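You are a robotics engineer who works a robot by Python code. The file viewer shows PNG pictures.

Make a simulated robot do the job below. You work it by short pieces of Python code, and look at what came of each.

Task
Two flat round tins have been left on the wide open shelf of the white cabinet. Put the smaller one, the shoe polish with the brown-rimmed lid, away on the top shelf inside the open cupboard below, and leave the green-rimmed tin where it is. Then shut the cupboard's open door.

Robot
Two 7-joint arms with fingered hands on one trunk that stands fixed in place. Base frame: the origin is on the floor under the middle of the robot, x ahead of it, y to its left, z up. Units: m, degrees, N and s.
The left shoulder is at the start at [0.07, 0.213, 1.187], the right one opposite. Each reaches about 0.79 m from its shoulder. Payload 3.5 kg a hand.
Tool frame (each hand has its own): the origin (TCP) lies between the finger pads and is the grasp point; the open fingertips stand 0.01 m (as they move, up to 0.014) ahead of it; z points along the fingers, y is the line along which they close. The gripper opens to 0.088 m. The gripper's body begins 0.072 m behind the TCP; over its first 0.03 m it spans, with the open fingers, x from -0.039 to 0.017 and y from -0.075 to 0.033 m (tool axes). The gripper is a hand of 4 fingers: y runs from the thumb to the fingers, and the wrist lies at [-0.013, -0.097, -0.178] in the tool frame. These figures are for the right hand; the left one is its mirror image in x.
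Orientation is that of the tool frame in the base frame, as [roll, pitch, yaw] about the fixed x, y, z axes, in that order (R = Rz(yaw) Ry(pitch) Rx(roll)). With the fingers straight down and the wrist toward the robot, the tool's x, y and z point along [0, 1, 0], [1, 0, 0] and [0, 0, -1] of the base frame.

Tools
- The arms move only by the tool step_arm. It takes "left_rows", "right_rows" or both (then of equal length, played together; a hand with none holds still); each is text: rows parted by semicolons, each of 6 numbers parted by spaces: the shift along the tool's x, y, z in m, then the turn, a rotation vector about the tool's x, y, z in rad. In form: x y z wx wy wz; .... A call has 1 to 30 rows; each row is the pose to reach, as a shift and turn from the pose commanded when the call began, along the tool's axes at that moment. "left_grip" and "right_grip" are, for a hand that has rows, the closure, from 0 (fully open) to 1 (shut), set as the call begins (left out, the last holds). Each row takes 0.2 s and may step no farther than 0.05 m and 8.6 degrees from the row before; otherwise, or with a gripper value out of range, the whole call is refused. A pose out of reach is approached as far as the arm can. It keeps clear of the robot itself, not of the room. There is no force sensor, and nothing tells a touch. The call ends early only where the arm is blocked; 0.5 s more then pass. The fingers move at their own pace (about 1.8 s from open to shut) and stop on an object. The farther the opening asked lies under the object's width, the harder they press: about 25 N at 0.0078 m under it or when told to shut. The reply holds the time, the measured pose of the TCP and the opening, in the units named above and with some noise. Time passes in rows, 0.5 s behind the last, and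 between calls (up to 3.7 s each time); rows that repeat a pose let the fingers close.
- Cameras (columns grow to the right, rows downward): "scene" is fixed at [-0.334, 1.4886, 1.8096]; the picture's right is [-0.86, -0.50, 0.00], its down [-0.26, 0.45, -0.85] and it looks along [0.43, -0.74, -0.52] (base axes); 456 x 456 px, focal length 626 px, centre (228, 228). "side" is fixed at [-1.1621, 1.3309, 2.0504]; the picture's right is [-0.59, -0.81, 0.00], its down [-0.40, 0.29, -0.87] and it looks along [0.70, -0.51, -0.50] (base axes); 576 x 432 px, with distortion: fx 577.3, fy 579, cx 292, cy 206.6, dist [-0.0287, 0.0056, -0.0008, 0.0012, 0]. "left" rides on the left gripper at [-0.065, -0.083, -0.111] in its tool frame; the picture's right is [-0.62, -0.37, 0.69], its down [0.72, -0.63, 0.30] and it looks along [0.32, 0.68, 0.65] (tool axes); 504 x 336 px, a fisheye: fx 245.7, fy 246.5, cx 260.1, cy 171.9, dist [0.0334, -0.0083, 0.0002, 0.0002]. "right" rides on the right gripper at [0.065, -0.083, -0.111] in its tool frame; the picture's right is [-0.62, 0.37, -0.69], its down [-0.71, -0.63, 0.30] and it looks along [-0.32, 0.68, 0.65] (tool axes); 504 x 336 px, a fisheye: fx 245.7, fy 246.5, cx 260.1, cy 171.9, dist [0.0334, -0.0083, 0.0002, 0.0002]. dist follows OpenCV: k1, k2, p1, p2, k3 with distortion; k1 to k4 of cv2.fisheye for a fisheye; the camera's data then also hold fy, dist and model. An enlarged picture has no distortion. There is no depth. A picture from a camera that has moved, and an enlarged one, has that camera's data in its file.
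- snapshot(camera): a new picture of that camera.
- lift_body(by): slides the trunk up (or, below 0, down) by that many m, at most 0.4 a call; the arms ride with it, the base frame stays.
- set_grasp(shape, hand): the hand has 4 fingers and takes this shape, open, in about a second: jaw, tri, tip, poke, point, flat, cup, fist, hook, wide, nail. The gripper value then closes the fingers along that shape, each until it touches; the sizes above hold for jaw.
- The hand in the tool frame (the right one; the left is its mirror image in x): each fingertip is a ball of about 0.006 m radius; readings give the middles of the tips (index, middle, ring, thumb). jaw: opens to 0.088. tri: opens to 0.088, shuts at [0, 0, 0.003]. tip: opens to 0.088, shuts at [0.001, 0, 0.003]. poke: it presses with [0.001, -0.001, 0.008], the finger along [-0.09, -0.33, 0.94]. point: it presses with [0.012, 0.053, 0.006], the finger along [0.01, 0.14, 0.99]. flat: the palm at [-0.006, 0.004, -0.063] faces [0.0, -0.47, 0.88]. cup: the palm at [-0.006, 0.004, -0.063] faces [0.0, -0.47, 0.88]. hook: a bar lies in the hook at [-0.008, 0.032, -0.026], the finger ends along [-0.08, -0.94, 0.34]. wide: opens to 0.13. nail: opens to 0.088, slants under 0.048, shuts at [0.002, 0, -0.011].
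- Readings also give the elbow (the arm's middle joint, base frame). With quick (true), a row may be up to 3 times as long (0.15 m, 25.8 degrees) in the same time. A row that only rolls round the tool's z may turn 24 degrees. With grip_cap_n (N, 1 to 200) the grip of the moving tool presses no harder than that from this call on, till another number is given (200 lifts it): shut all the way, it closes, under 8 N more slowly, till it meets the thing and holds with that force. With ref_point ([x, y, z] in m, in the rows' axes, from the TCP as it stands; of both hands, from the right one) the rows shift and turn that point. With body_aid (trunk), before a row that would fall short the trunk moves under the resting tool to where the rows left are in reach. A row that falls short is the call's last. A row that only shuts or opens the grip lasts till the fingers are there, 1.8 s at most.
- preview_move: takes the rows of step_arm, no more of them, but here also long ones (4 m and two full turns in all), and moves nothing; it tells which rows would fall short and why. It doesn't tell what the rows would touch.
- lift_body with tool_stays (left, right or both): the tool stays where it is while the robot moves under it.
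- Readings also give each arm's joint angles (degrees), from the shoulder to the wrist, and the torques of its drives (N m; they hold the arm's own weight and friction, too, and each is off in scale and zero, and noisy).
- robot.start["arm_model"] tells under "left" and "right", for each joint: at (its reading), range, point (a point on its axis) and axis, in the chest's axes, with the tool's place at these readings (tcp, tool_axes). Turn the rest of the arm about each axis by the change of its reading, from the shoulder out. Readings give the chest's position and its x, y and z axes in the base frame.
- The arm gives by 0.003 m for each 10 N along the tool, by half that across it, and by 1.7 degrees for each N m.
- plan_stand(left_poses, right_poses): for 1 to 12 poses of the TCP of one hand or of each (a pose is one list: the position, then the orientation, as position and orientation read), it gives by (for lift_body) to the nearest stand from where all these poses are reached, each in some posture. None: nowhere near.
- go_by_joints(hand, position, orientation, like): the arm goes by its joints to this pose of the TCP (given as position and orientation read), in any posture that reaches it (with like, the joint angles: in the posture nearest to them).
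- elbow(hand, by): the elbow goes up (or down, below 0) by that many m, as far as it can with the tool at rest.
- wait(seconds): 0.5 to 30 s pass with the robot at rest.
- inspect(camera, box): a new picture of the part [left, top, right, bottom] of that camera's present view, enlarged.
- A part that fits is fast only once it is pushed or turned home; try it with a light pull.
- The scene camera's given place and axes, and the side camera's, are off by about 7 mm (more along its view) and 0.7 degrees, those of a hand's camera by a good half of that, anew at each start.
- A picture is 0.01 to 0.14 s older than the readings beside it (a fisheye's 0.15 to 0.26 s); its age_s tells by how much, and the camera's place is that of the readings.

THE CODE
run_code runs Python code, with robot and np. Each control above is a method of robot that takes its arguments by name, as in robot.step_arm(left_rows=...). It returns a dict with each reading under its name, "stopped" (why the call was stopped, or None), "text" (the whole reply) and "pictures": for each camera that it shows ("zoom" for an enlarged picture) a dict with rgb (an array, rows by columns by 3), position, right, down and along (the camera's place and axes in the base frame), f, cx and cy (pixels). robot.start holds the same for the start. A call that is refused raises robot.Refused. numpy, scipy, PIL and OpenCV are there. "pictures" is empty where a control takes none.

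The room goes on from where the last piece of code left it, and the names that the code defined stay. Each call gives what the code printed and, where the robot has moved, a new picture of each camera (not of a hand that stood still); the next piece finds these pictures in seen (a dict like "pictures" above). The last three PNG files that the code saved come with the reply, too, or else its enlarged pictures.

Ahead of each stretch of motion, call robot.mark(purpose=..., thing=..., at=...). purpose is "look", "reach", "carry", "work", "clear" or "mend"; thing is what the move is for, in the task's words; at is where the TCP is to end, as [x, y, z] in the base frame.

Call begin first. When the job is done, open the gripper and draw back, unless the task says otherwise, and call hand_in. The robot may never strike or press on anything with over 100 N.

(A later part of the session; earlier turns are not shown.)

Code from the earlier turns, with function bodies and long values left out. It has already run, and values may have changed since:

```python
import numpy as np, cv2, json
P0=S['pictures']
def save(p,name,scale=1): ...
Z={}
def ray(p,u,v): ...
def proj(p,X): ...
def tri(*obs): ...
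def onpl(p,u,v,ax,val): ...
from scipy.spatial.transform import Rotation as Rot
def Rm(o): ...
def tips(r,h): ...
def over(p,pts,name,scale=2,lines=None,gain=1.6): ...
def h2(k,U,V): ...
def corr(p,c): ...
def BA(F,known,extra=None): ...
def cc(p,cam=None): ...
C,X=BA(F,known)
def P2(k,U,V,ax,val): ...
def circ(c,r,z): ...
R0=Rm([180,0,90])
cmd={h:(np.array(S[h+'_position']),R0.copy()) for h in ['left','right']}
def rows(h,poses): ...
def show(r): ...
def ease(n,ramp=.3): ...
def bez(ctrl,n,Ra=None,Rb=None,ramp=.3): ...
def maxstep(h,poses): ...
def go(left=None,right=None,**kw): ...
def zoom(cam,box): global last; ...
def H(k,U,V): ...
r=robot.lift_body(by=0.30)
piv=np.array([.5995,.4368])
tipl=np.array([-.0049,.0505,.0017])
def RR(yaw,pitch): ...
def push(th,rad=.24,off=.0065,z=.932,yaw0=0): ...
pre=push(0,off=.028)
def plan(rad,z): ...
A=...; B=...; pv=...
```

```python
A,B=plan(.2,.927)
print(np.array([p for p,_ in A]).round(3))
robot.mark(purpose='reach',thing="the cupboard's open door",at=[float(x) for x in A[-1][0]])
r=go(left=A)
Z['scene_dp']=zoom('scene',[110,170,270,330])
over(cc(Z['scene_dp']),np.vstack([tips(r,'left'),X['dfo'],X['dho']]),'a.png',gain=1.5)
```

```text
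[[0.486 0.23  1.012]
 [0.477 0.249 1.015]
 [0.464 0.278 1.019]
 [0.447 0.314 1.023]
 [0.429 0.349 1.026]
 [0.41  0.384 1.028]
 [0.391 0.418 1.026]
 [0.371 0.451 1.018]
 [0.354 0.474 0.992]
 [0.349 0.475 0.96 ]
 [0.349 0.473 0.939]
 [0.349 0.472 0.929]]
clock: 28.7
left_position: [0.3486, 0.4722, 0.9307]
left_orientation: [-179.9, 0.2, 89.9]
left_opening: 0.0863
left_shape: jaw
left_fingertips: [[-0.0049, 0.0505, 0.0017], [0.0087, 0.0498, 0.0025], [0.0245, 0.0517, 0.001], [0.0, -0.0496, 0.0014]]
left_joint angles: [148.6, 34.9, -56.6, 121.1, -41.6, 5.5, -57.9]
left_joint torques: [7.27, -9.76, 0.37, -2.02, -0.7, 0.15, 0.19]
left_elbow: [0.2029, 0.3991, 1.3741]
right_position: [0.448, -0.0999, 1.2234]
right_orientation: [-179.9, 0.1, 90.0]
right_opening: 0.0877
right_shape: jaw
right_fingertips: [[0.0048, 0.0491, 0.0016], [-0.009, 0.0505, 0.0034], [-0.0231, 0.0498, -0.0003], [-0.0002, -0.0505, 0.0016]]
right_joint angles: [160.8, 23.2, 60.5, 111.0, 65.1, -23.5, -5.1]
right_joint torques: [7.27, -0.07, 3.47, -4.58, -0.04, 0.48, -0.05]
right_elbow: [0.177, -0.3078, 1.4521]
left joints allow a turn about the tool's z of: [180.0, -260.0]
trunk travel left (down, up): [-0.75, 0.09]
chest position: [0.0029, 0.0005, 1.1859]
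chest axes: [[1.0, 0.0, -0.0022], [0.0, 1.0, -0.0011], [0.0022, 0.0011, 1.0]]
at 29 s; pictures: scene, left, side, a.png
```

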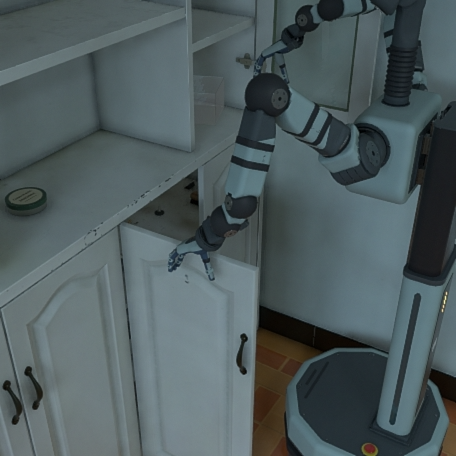

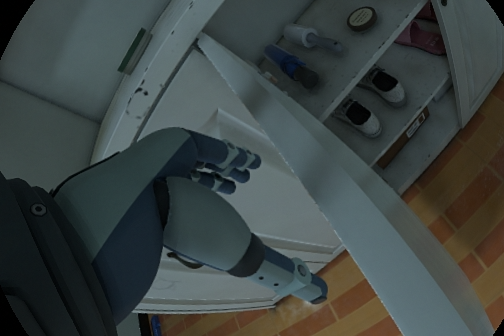

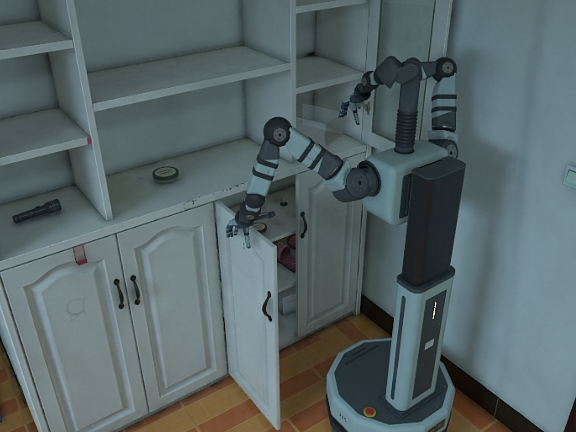

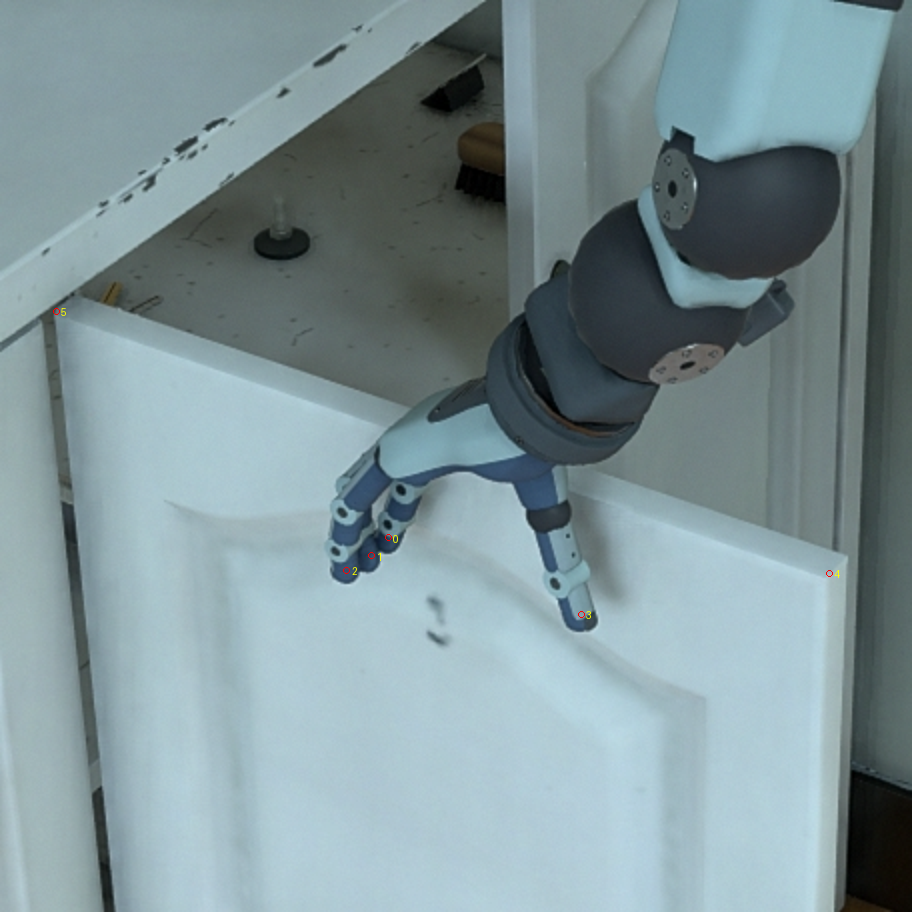

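```python
kw=dict(rad=.2,z=.927)
B=[push(0,off=.021,**kw),push(0,off=.011,**kw)]+[push(th,**kw) for th in [2,6,11,16.5,22.5,28.5,34.5,40.5,46.5,52.5,58.5,64,69,73.5,77.5,81,84,86.5,88.3,89.4,90]]
print(maxstep('left',B),len(B))
pv=robot.preview_move(left_rows=rows('left',B));print(pv['text'])
if 'every row' in pv['text']:
    robot.mark(purpose='work',thing="the cupboard's open door",at=[float(x) for x in B[-1][0]])
    r=go(left=B)
    print(tips(r,'left').round(4))
    Z['scene_c']=zoom('scene',[100,130,240,270])
    Z['side_c']=zoom('side',[205,150,365,390])
    over(cc(Z['scene_c']),tips(r,'left'),'a.png',gain=1.5)
    over(cc(Z['side_c']),[],'b.png',gain=1.5)
```

```text
(np.float64(0.021356737343695125), np.float64(1.866666666666668)) 23
every row is in reach
left fingertips at the last pose, as now bent (base frame): [[0.592, 0.237, 0.927], [0.593, 0.251, 0.926], [0.592, 0.266, 0.928], [0.504, 0.242, 0.881]]
clock: 33.5
left_position: [0.5475, 0.2421, 0.9055]
left_orientation: [152.2, -0.1, 90.1]
left_opening: 0.0828
left_shape: jaw
left_fingertips: [[-0.0051, 0.0474, 0.0033], [0.0087, 0.0498, 0.0025], [0.0245, 0.0517, 0.001], [0.0, -0.0496, 0.0014]]
left_joint angles: [119.0, 26.2, 3.3, 118.1, -23.7, 58.5, -44.1]
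left_joint torques: [12.87, -2.81, 2.61, -1.18, -0.86, 0.38, 0.08]
left_elbow: [0.3148, 0.3411, 1.2887]
right_position: [0.4481, -0.1002, 1.2235]
right_orientation: [-179.9, 0.1, 90.0]
right_opening: 0.0877
right_shape: jaw
right_fingertips: [[0.0048, 0.0491, 0.0016], [-0.009, 0.0505, 0.0034], [-0.0231, 0.0498, -0.0003], [-0.0002, -0.0505, 0.0016]]
right_joint angles: [160.9, 23.2, 60.6, 111.1, 65.2, -23.6, -5.0]
right_joint torques: [7.13, 0.49, 3.55, -4.32, -0.07, 0.52, -0.13]
right_elbow: [0.1757, -0.3044, 1.4498]
left joints allow a turn about the tool's z of: [180.0, -10.0]
trunk travel left (down, up): [-0.75, 0.09]
chest position: [0.004, 0.0013, 1.187]
chest axes: [[1.0, 0.0, -0.0029], [0.0, 1.0, -0.0005], [0.0029, 0.0005, 1.0]]
[[0.591  0.237  0.9247]
 [0.5927 0.2508 0.9265]
 [0.5937 0.2666 0.9288]
 [0.5043 0.2421 0.8811]]
at 34 s; pictures: scene, left, side, a.png, b.png
```

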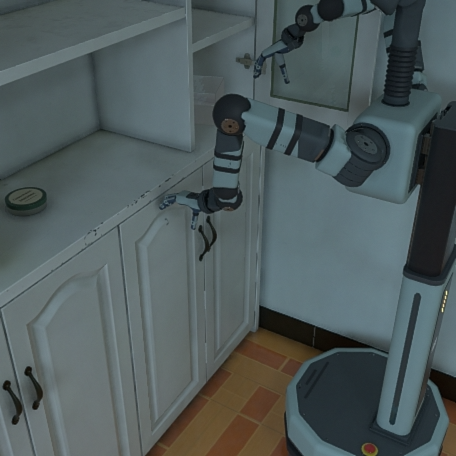

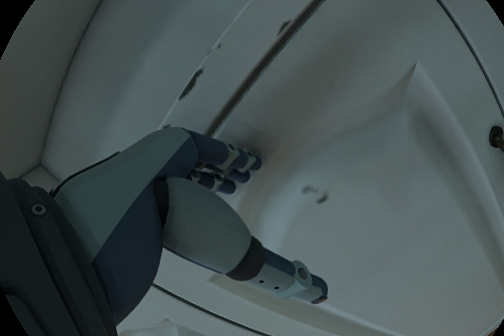

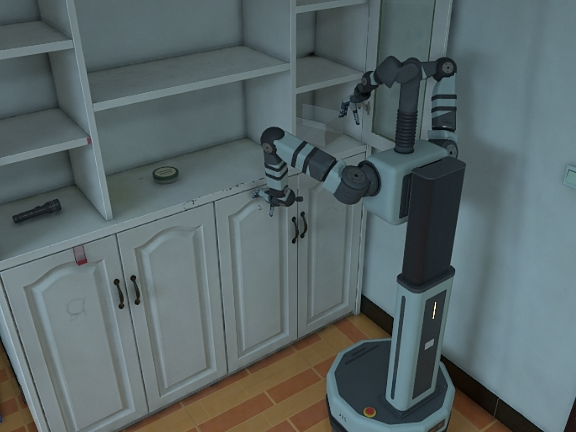

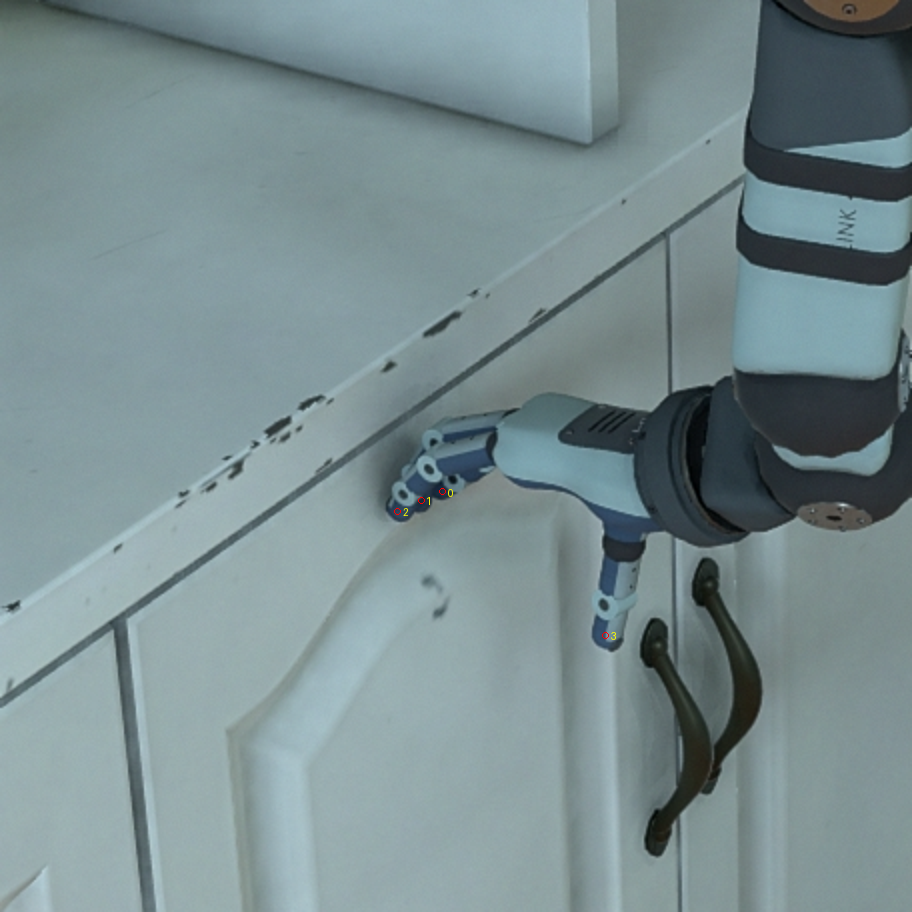

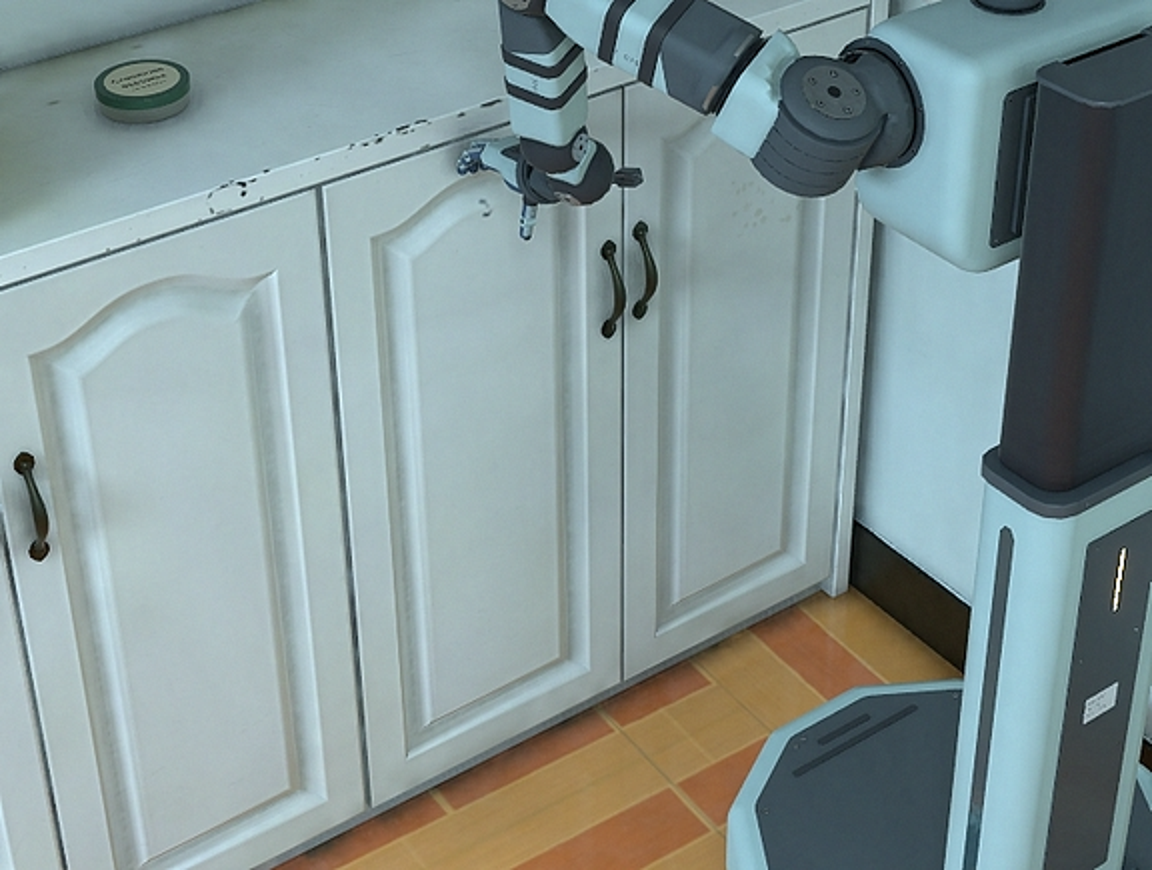

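```python
p,R=cmd['left']
D=bez([p,p+[-.04,0,.0],p+[-.075,0,.02]],5,Ra=R,Rb=R)
pv=robot.preview_move(left_rows=rows('left',D));print(pv['text'])
robot.mark(purpose='clear',thing="the cupboard's open door",at=[float(x) for x in D[-1][0]])
r=go(left=D,left_grip=0)
Z['scene_f']=zoom('scene',[165,140,245,220])
Z['side_f']=zoom('side',[265,295,345,355])
Z['side_gr']=zoom('side',[145,140,245,215])
over(cc(Z['scene_f']),[],'a.png',gain=1.6);over(cc(Z['side_f']),[],'b.png',gain=1.6);over(cc(Z['side_gr']),[],'c.png',gain=2)
a=np.asarray(robot.snapshot(camera='side')['pictures']['side']['rgb']).astype(float);b=np.asarray(P0['side']['rgb']).astype(float)
for n,(u0,v0,u1,v1) in dict(green=(148,162,184,188),glass=(428,0,456,50),torch=(8,195,66,226)).items():
    g=lambda x:x[v0:v1,u0:u1].mean(2).astype(np.float32)
    print(n,cv2.phaseCorrelate(g(a),g(b)))
```

```text
every row is in reach
left fingertips at the last pose, as now bent (base frame): [[0.516, 0.237, 0.946], [0.518, 0.251, 0.946], [0.517, 0.266, 0.948], [0.429, 0.242, 0.901]]
clock: 35.6
left_position: [0.472, 0.242, 0.9251]
left_orientation: [152.3, -0.2, 90.2]
left_opening: 0.0828
left_shape: jaw
left_fingertips: [[-0.0051, 0.0474, 0.0033], [0.0087, 0.0498, 0.0025], [0.0236, 0.0494, 0.0005], [0.0, -0.0496, 0.0014]]
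left_joint angles: [114.2, 24.2, -11.8, 133.6, -78.1, 65.0, -87.9]
left_joint torques: [11.14, -1.76, 1.72, 0.58, -1.06, -0.17, 0.09]
left_elbow: [0.3231, 0.3388, 1.2691]
right_position: [0.448, -0.1001, 1.2234]
right_orientation: [-179.9, 0.1, 90.0]
right_opening: 0.0877
right_shape: jaw
right_fingertips: [[0.0048, 0.0491, 0.0016], [-0.009, 0.0505, 0.0034], [-0.0231, 0.0498, -0.0003], [-0.0002, -0.0505, 0.0016]]
right_joint angles: [160.9, 23.2, 60.6, 111.1, 65.1, -23.5, -5.0]
right_joint torques: [7.52, 0.47, 3.4, -4.52, -0.09, 0.52, -0.11]
right_elbow: [0.1759, -0.3044, 1.4478]
left joints allow a turn about the tool's z of: [160.0, -60.0]
trunk travel left (down, up): [-0.75, 0.09]
chest position: [0.0037, 0.0014, 1.1873]
chest axes: [[1.0, 0.0, -0.0026], [0.0, 1.0, -0.0006], [0.0026, 0.0006, 1.0]]
green ((-0.04225431554338144, 0.5219419600945407), 1.0126475650096627)
glass ((-0.5890254755726456, 0.0316369837704471), 0.7723350852330526)
torch ((0.06344827533662567, 0.006978095581974486), 1.0026806972920894)
at 36 s; pictures: scene, left, side, a.png, b.png, c.png
```

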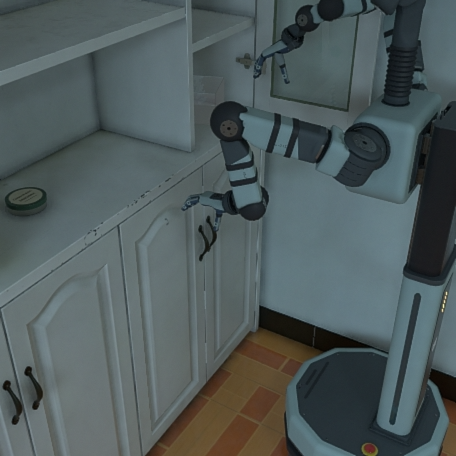

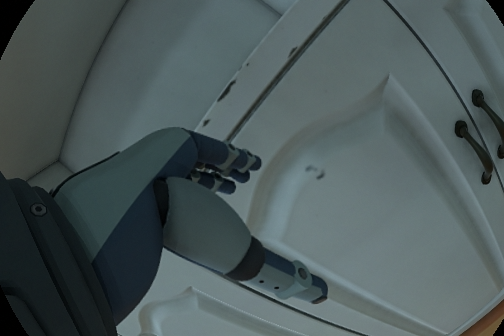

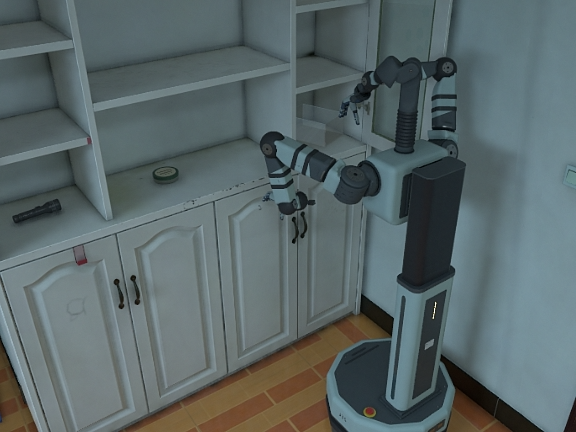

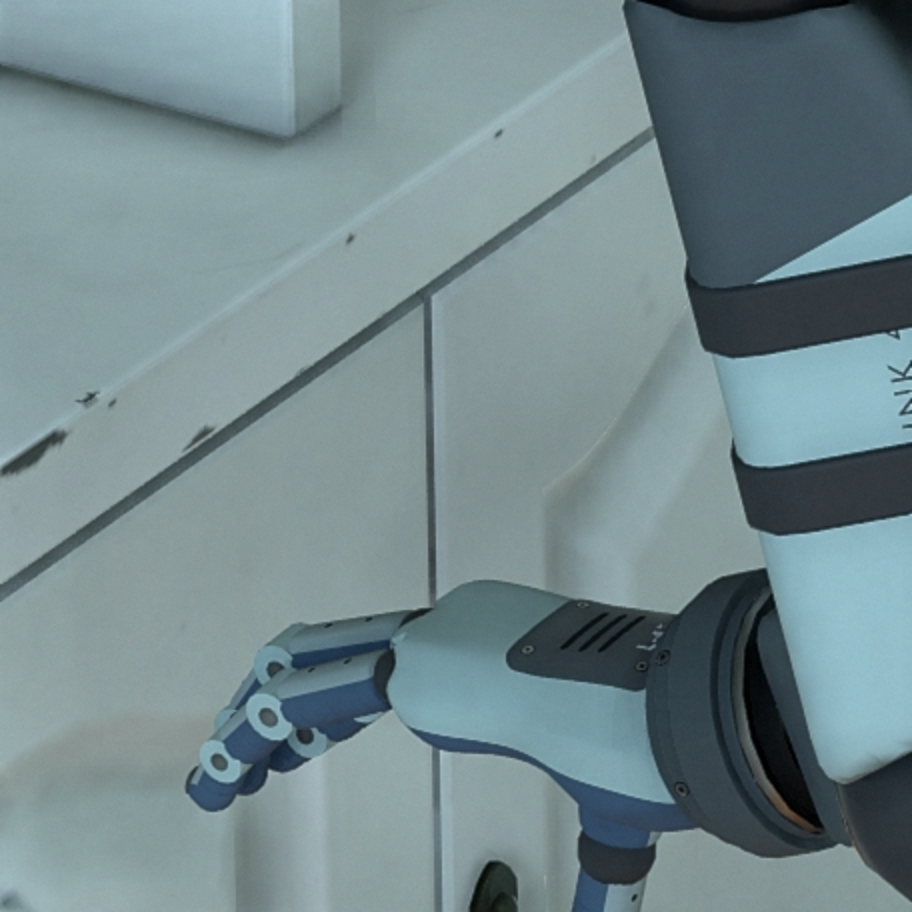

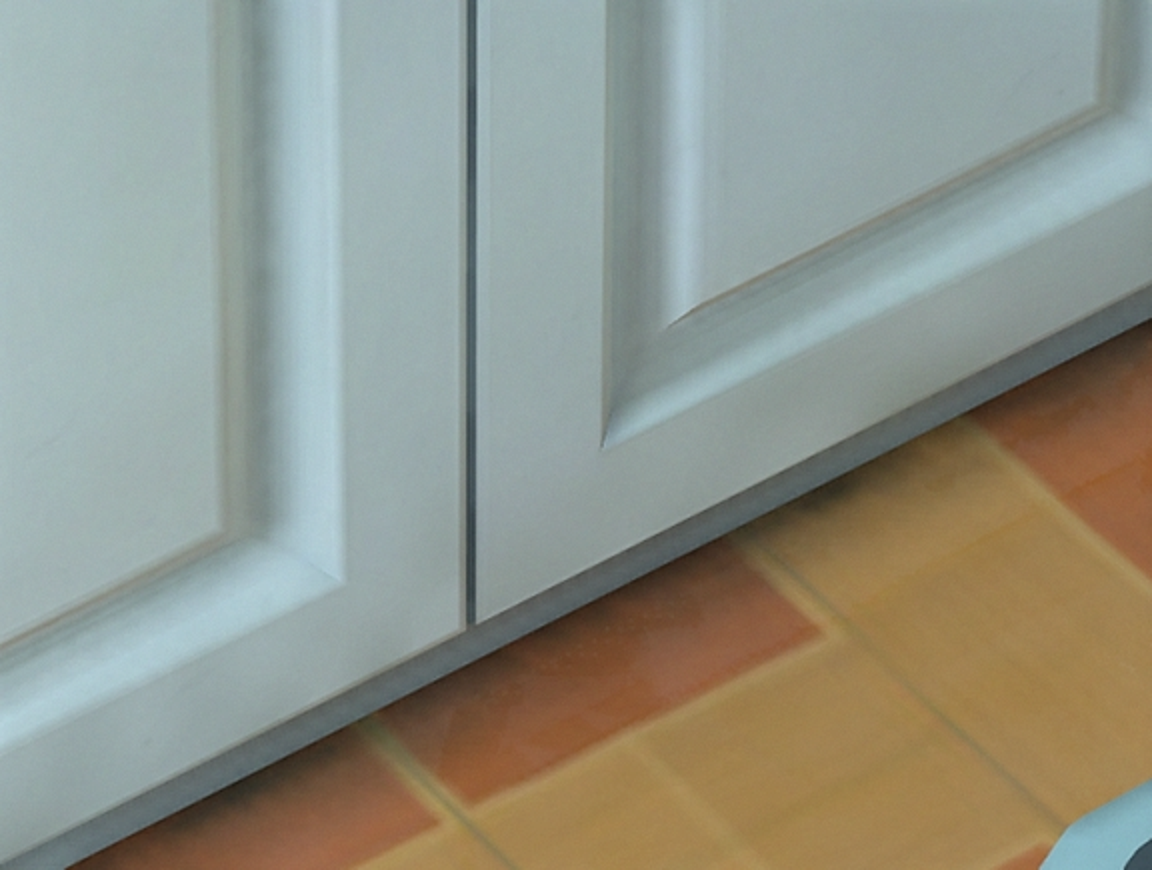

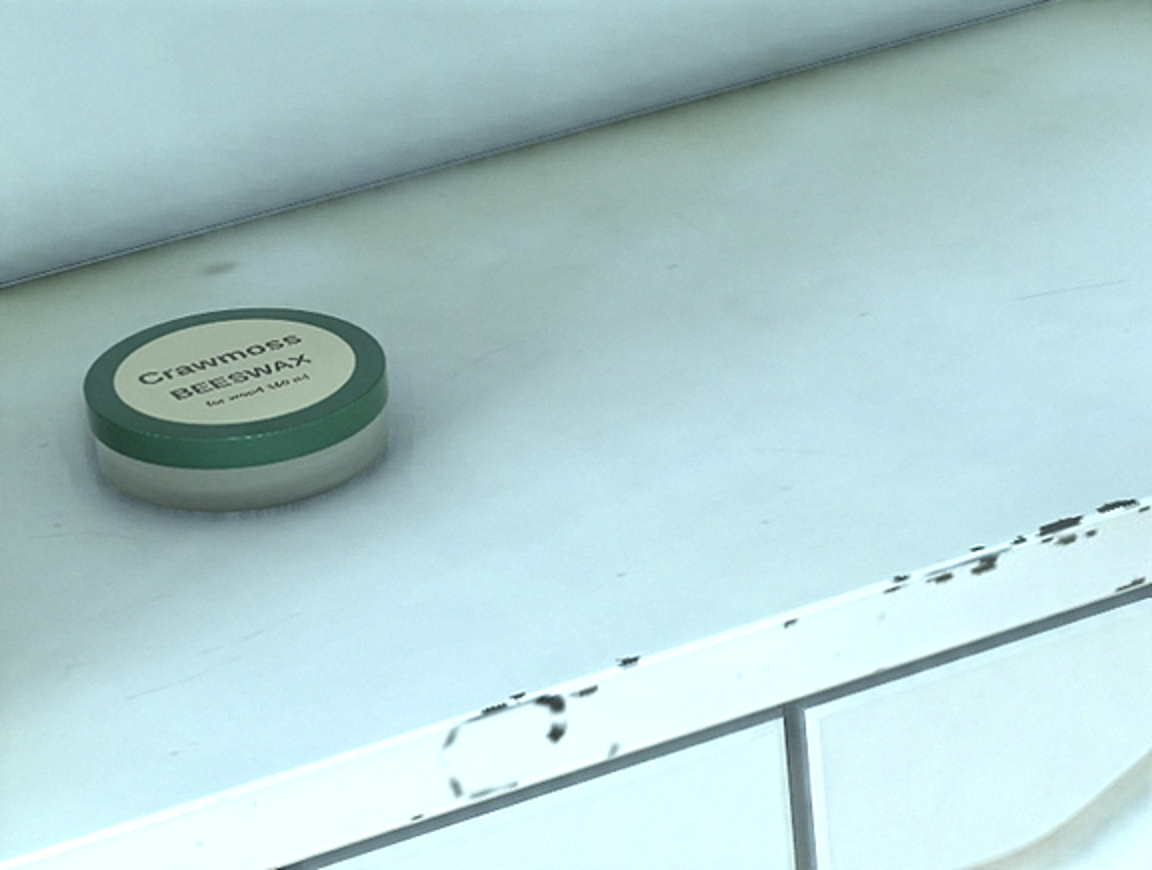

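```python
np.set_printoptions(linewidth=200)
for im in(b,a): print(im[10:30,426:456].mean((0,2)).round(0))
c=np.asarray(robot.snapshot(camera='scene')['pictures']['scene']['rgb']).astype(float);d=np.asarray(P0['scene']['rgb']).astype(float)
for im in(d,c): print(im[88:96,364:382].mean((0,2)).round(0), im[60:70,266:282].mean((0,2)).round(0))
```

```text
[ 94.  93.  94.  95.  87.  72.  78. 104. 109. 109. 109. 110. 110. 110. 110. 110. 111. 112. 113. 119. 120. 115. 101.  75.  63.  66.  69.  73.  78.  84.]
[ 94.  94.  94.  95.  95.  89.  73.  76. 102. 110. 109. 110. 110. 110. 110. 110. 111. 111. 111. 111. 114. 117. 116. 102.  79.  60.  58.  63.  68.  74.]
[ 42.  40.  38.  52.  93. 109. 105.  79.  75.  78.  79.  81.  83.  87.  90.  91.  90.  79.] [84. 91. 93. 94. 97. 64. 45. 45. 62. 70. 71. 72. 75. 77. 79. 82.]
[ 91.  91.  91.  90.  91.  94. 100.  87.  65.  67.  68.  70.  72.  76.  79.  80.  80.  79.] [83. 90. 90. 92. 94. 66. 44. 44. 55. 64. 66. 67. 70. 68. 61. 55.]
at 36 s; pictures: none, as the robot has not moved
```

```python
Z['side_g2']=zoom('side',[340,30,500,190]);Z['scene_g2']=zoom('scene',[235,0,415,180])
def edge(p,row0,row1,u0,u1):
    pr=np.asarray(p['rgb']).astype(float)[row0:row1,u0:u1].mean((0,2));g=-np.diff(pr);i=int(np.argmax(g))
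    w=np.clip(g[max(i-2,0):i+3],0,None);u=u0+.5+np.average(np.arange(max(i-2,0),max(i-2,0)+len(w)),weights=w)
    return u,(row0+row1-1)/2
now=dict(P0['side']);now['rgb']=a
for n,p,box in [('start',P0['side'],(38,42,440,456)),('after reach',Z['side_g'],(25,29,345,375)),('end zoom',Z['side_g2'],(25,29,345,375)),('end',now,(38,42,440,456))]:
    u,v=edge(p,*box);print(n,round(u,2),onpl(cc(p),u,v,0,.225))
```

```text
start 446.11 [ 0.225  -0.3514  1.5404]
after reach 359.5 [ 0.225 -0.353  1.54 ]
end zoom 362.75 [ 0.225  -0.3596  1.539 ]
end 446.85 [ 0.225  -0.3554  1.5398]
at 36 s; pictures: 077_zoom.png, 078_zoom.png
```

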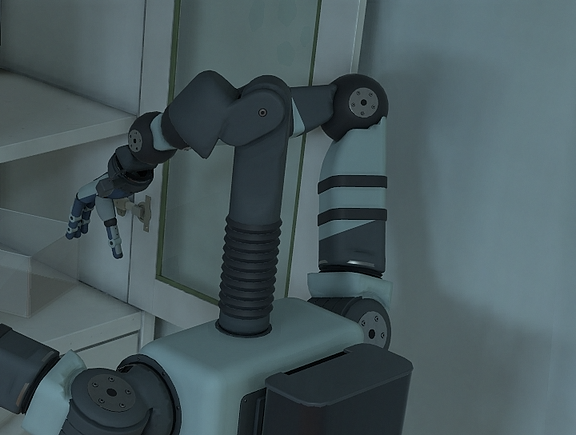

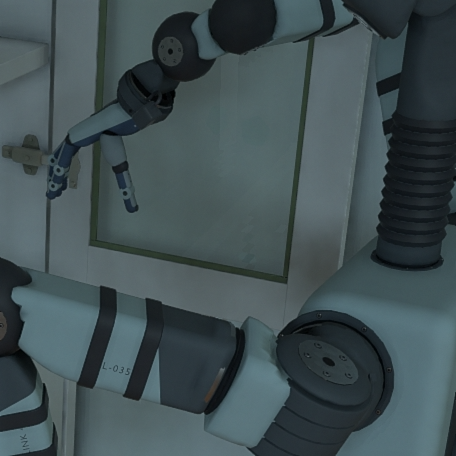

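Request:
hand_in()

```text
Handed in.
```

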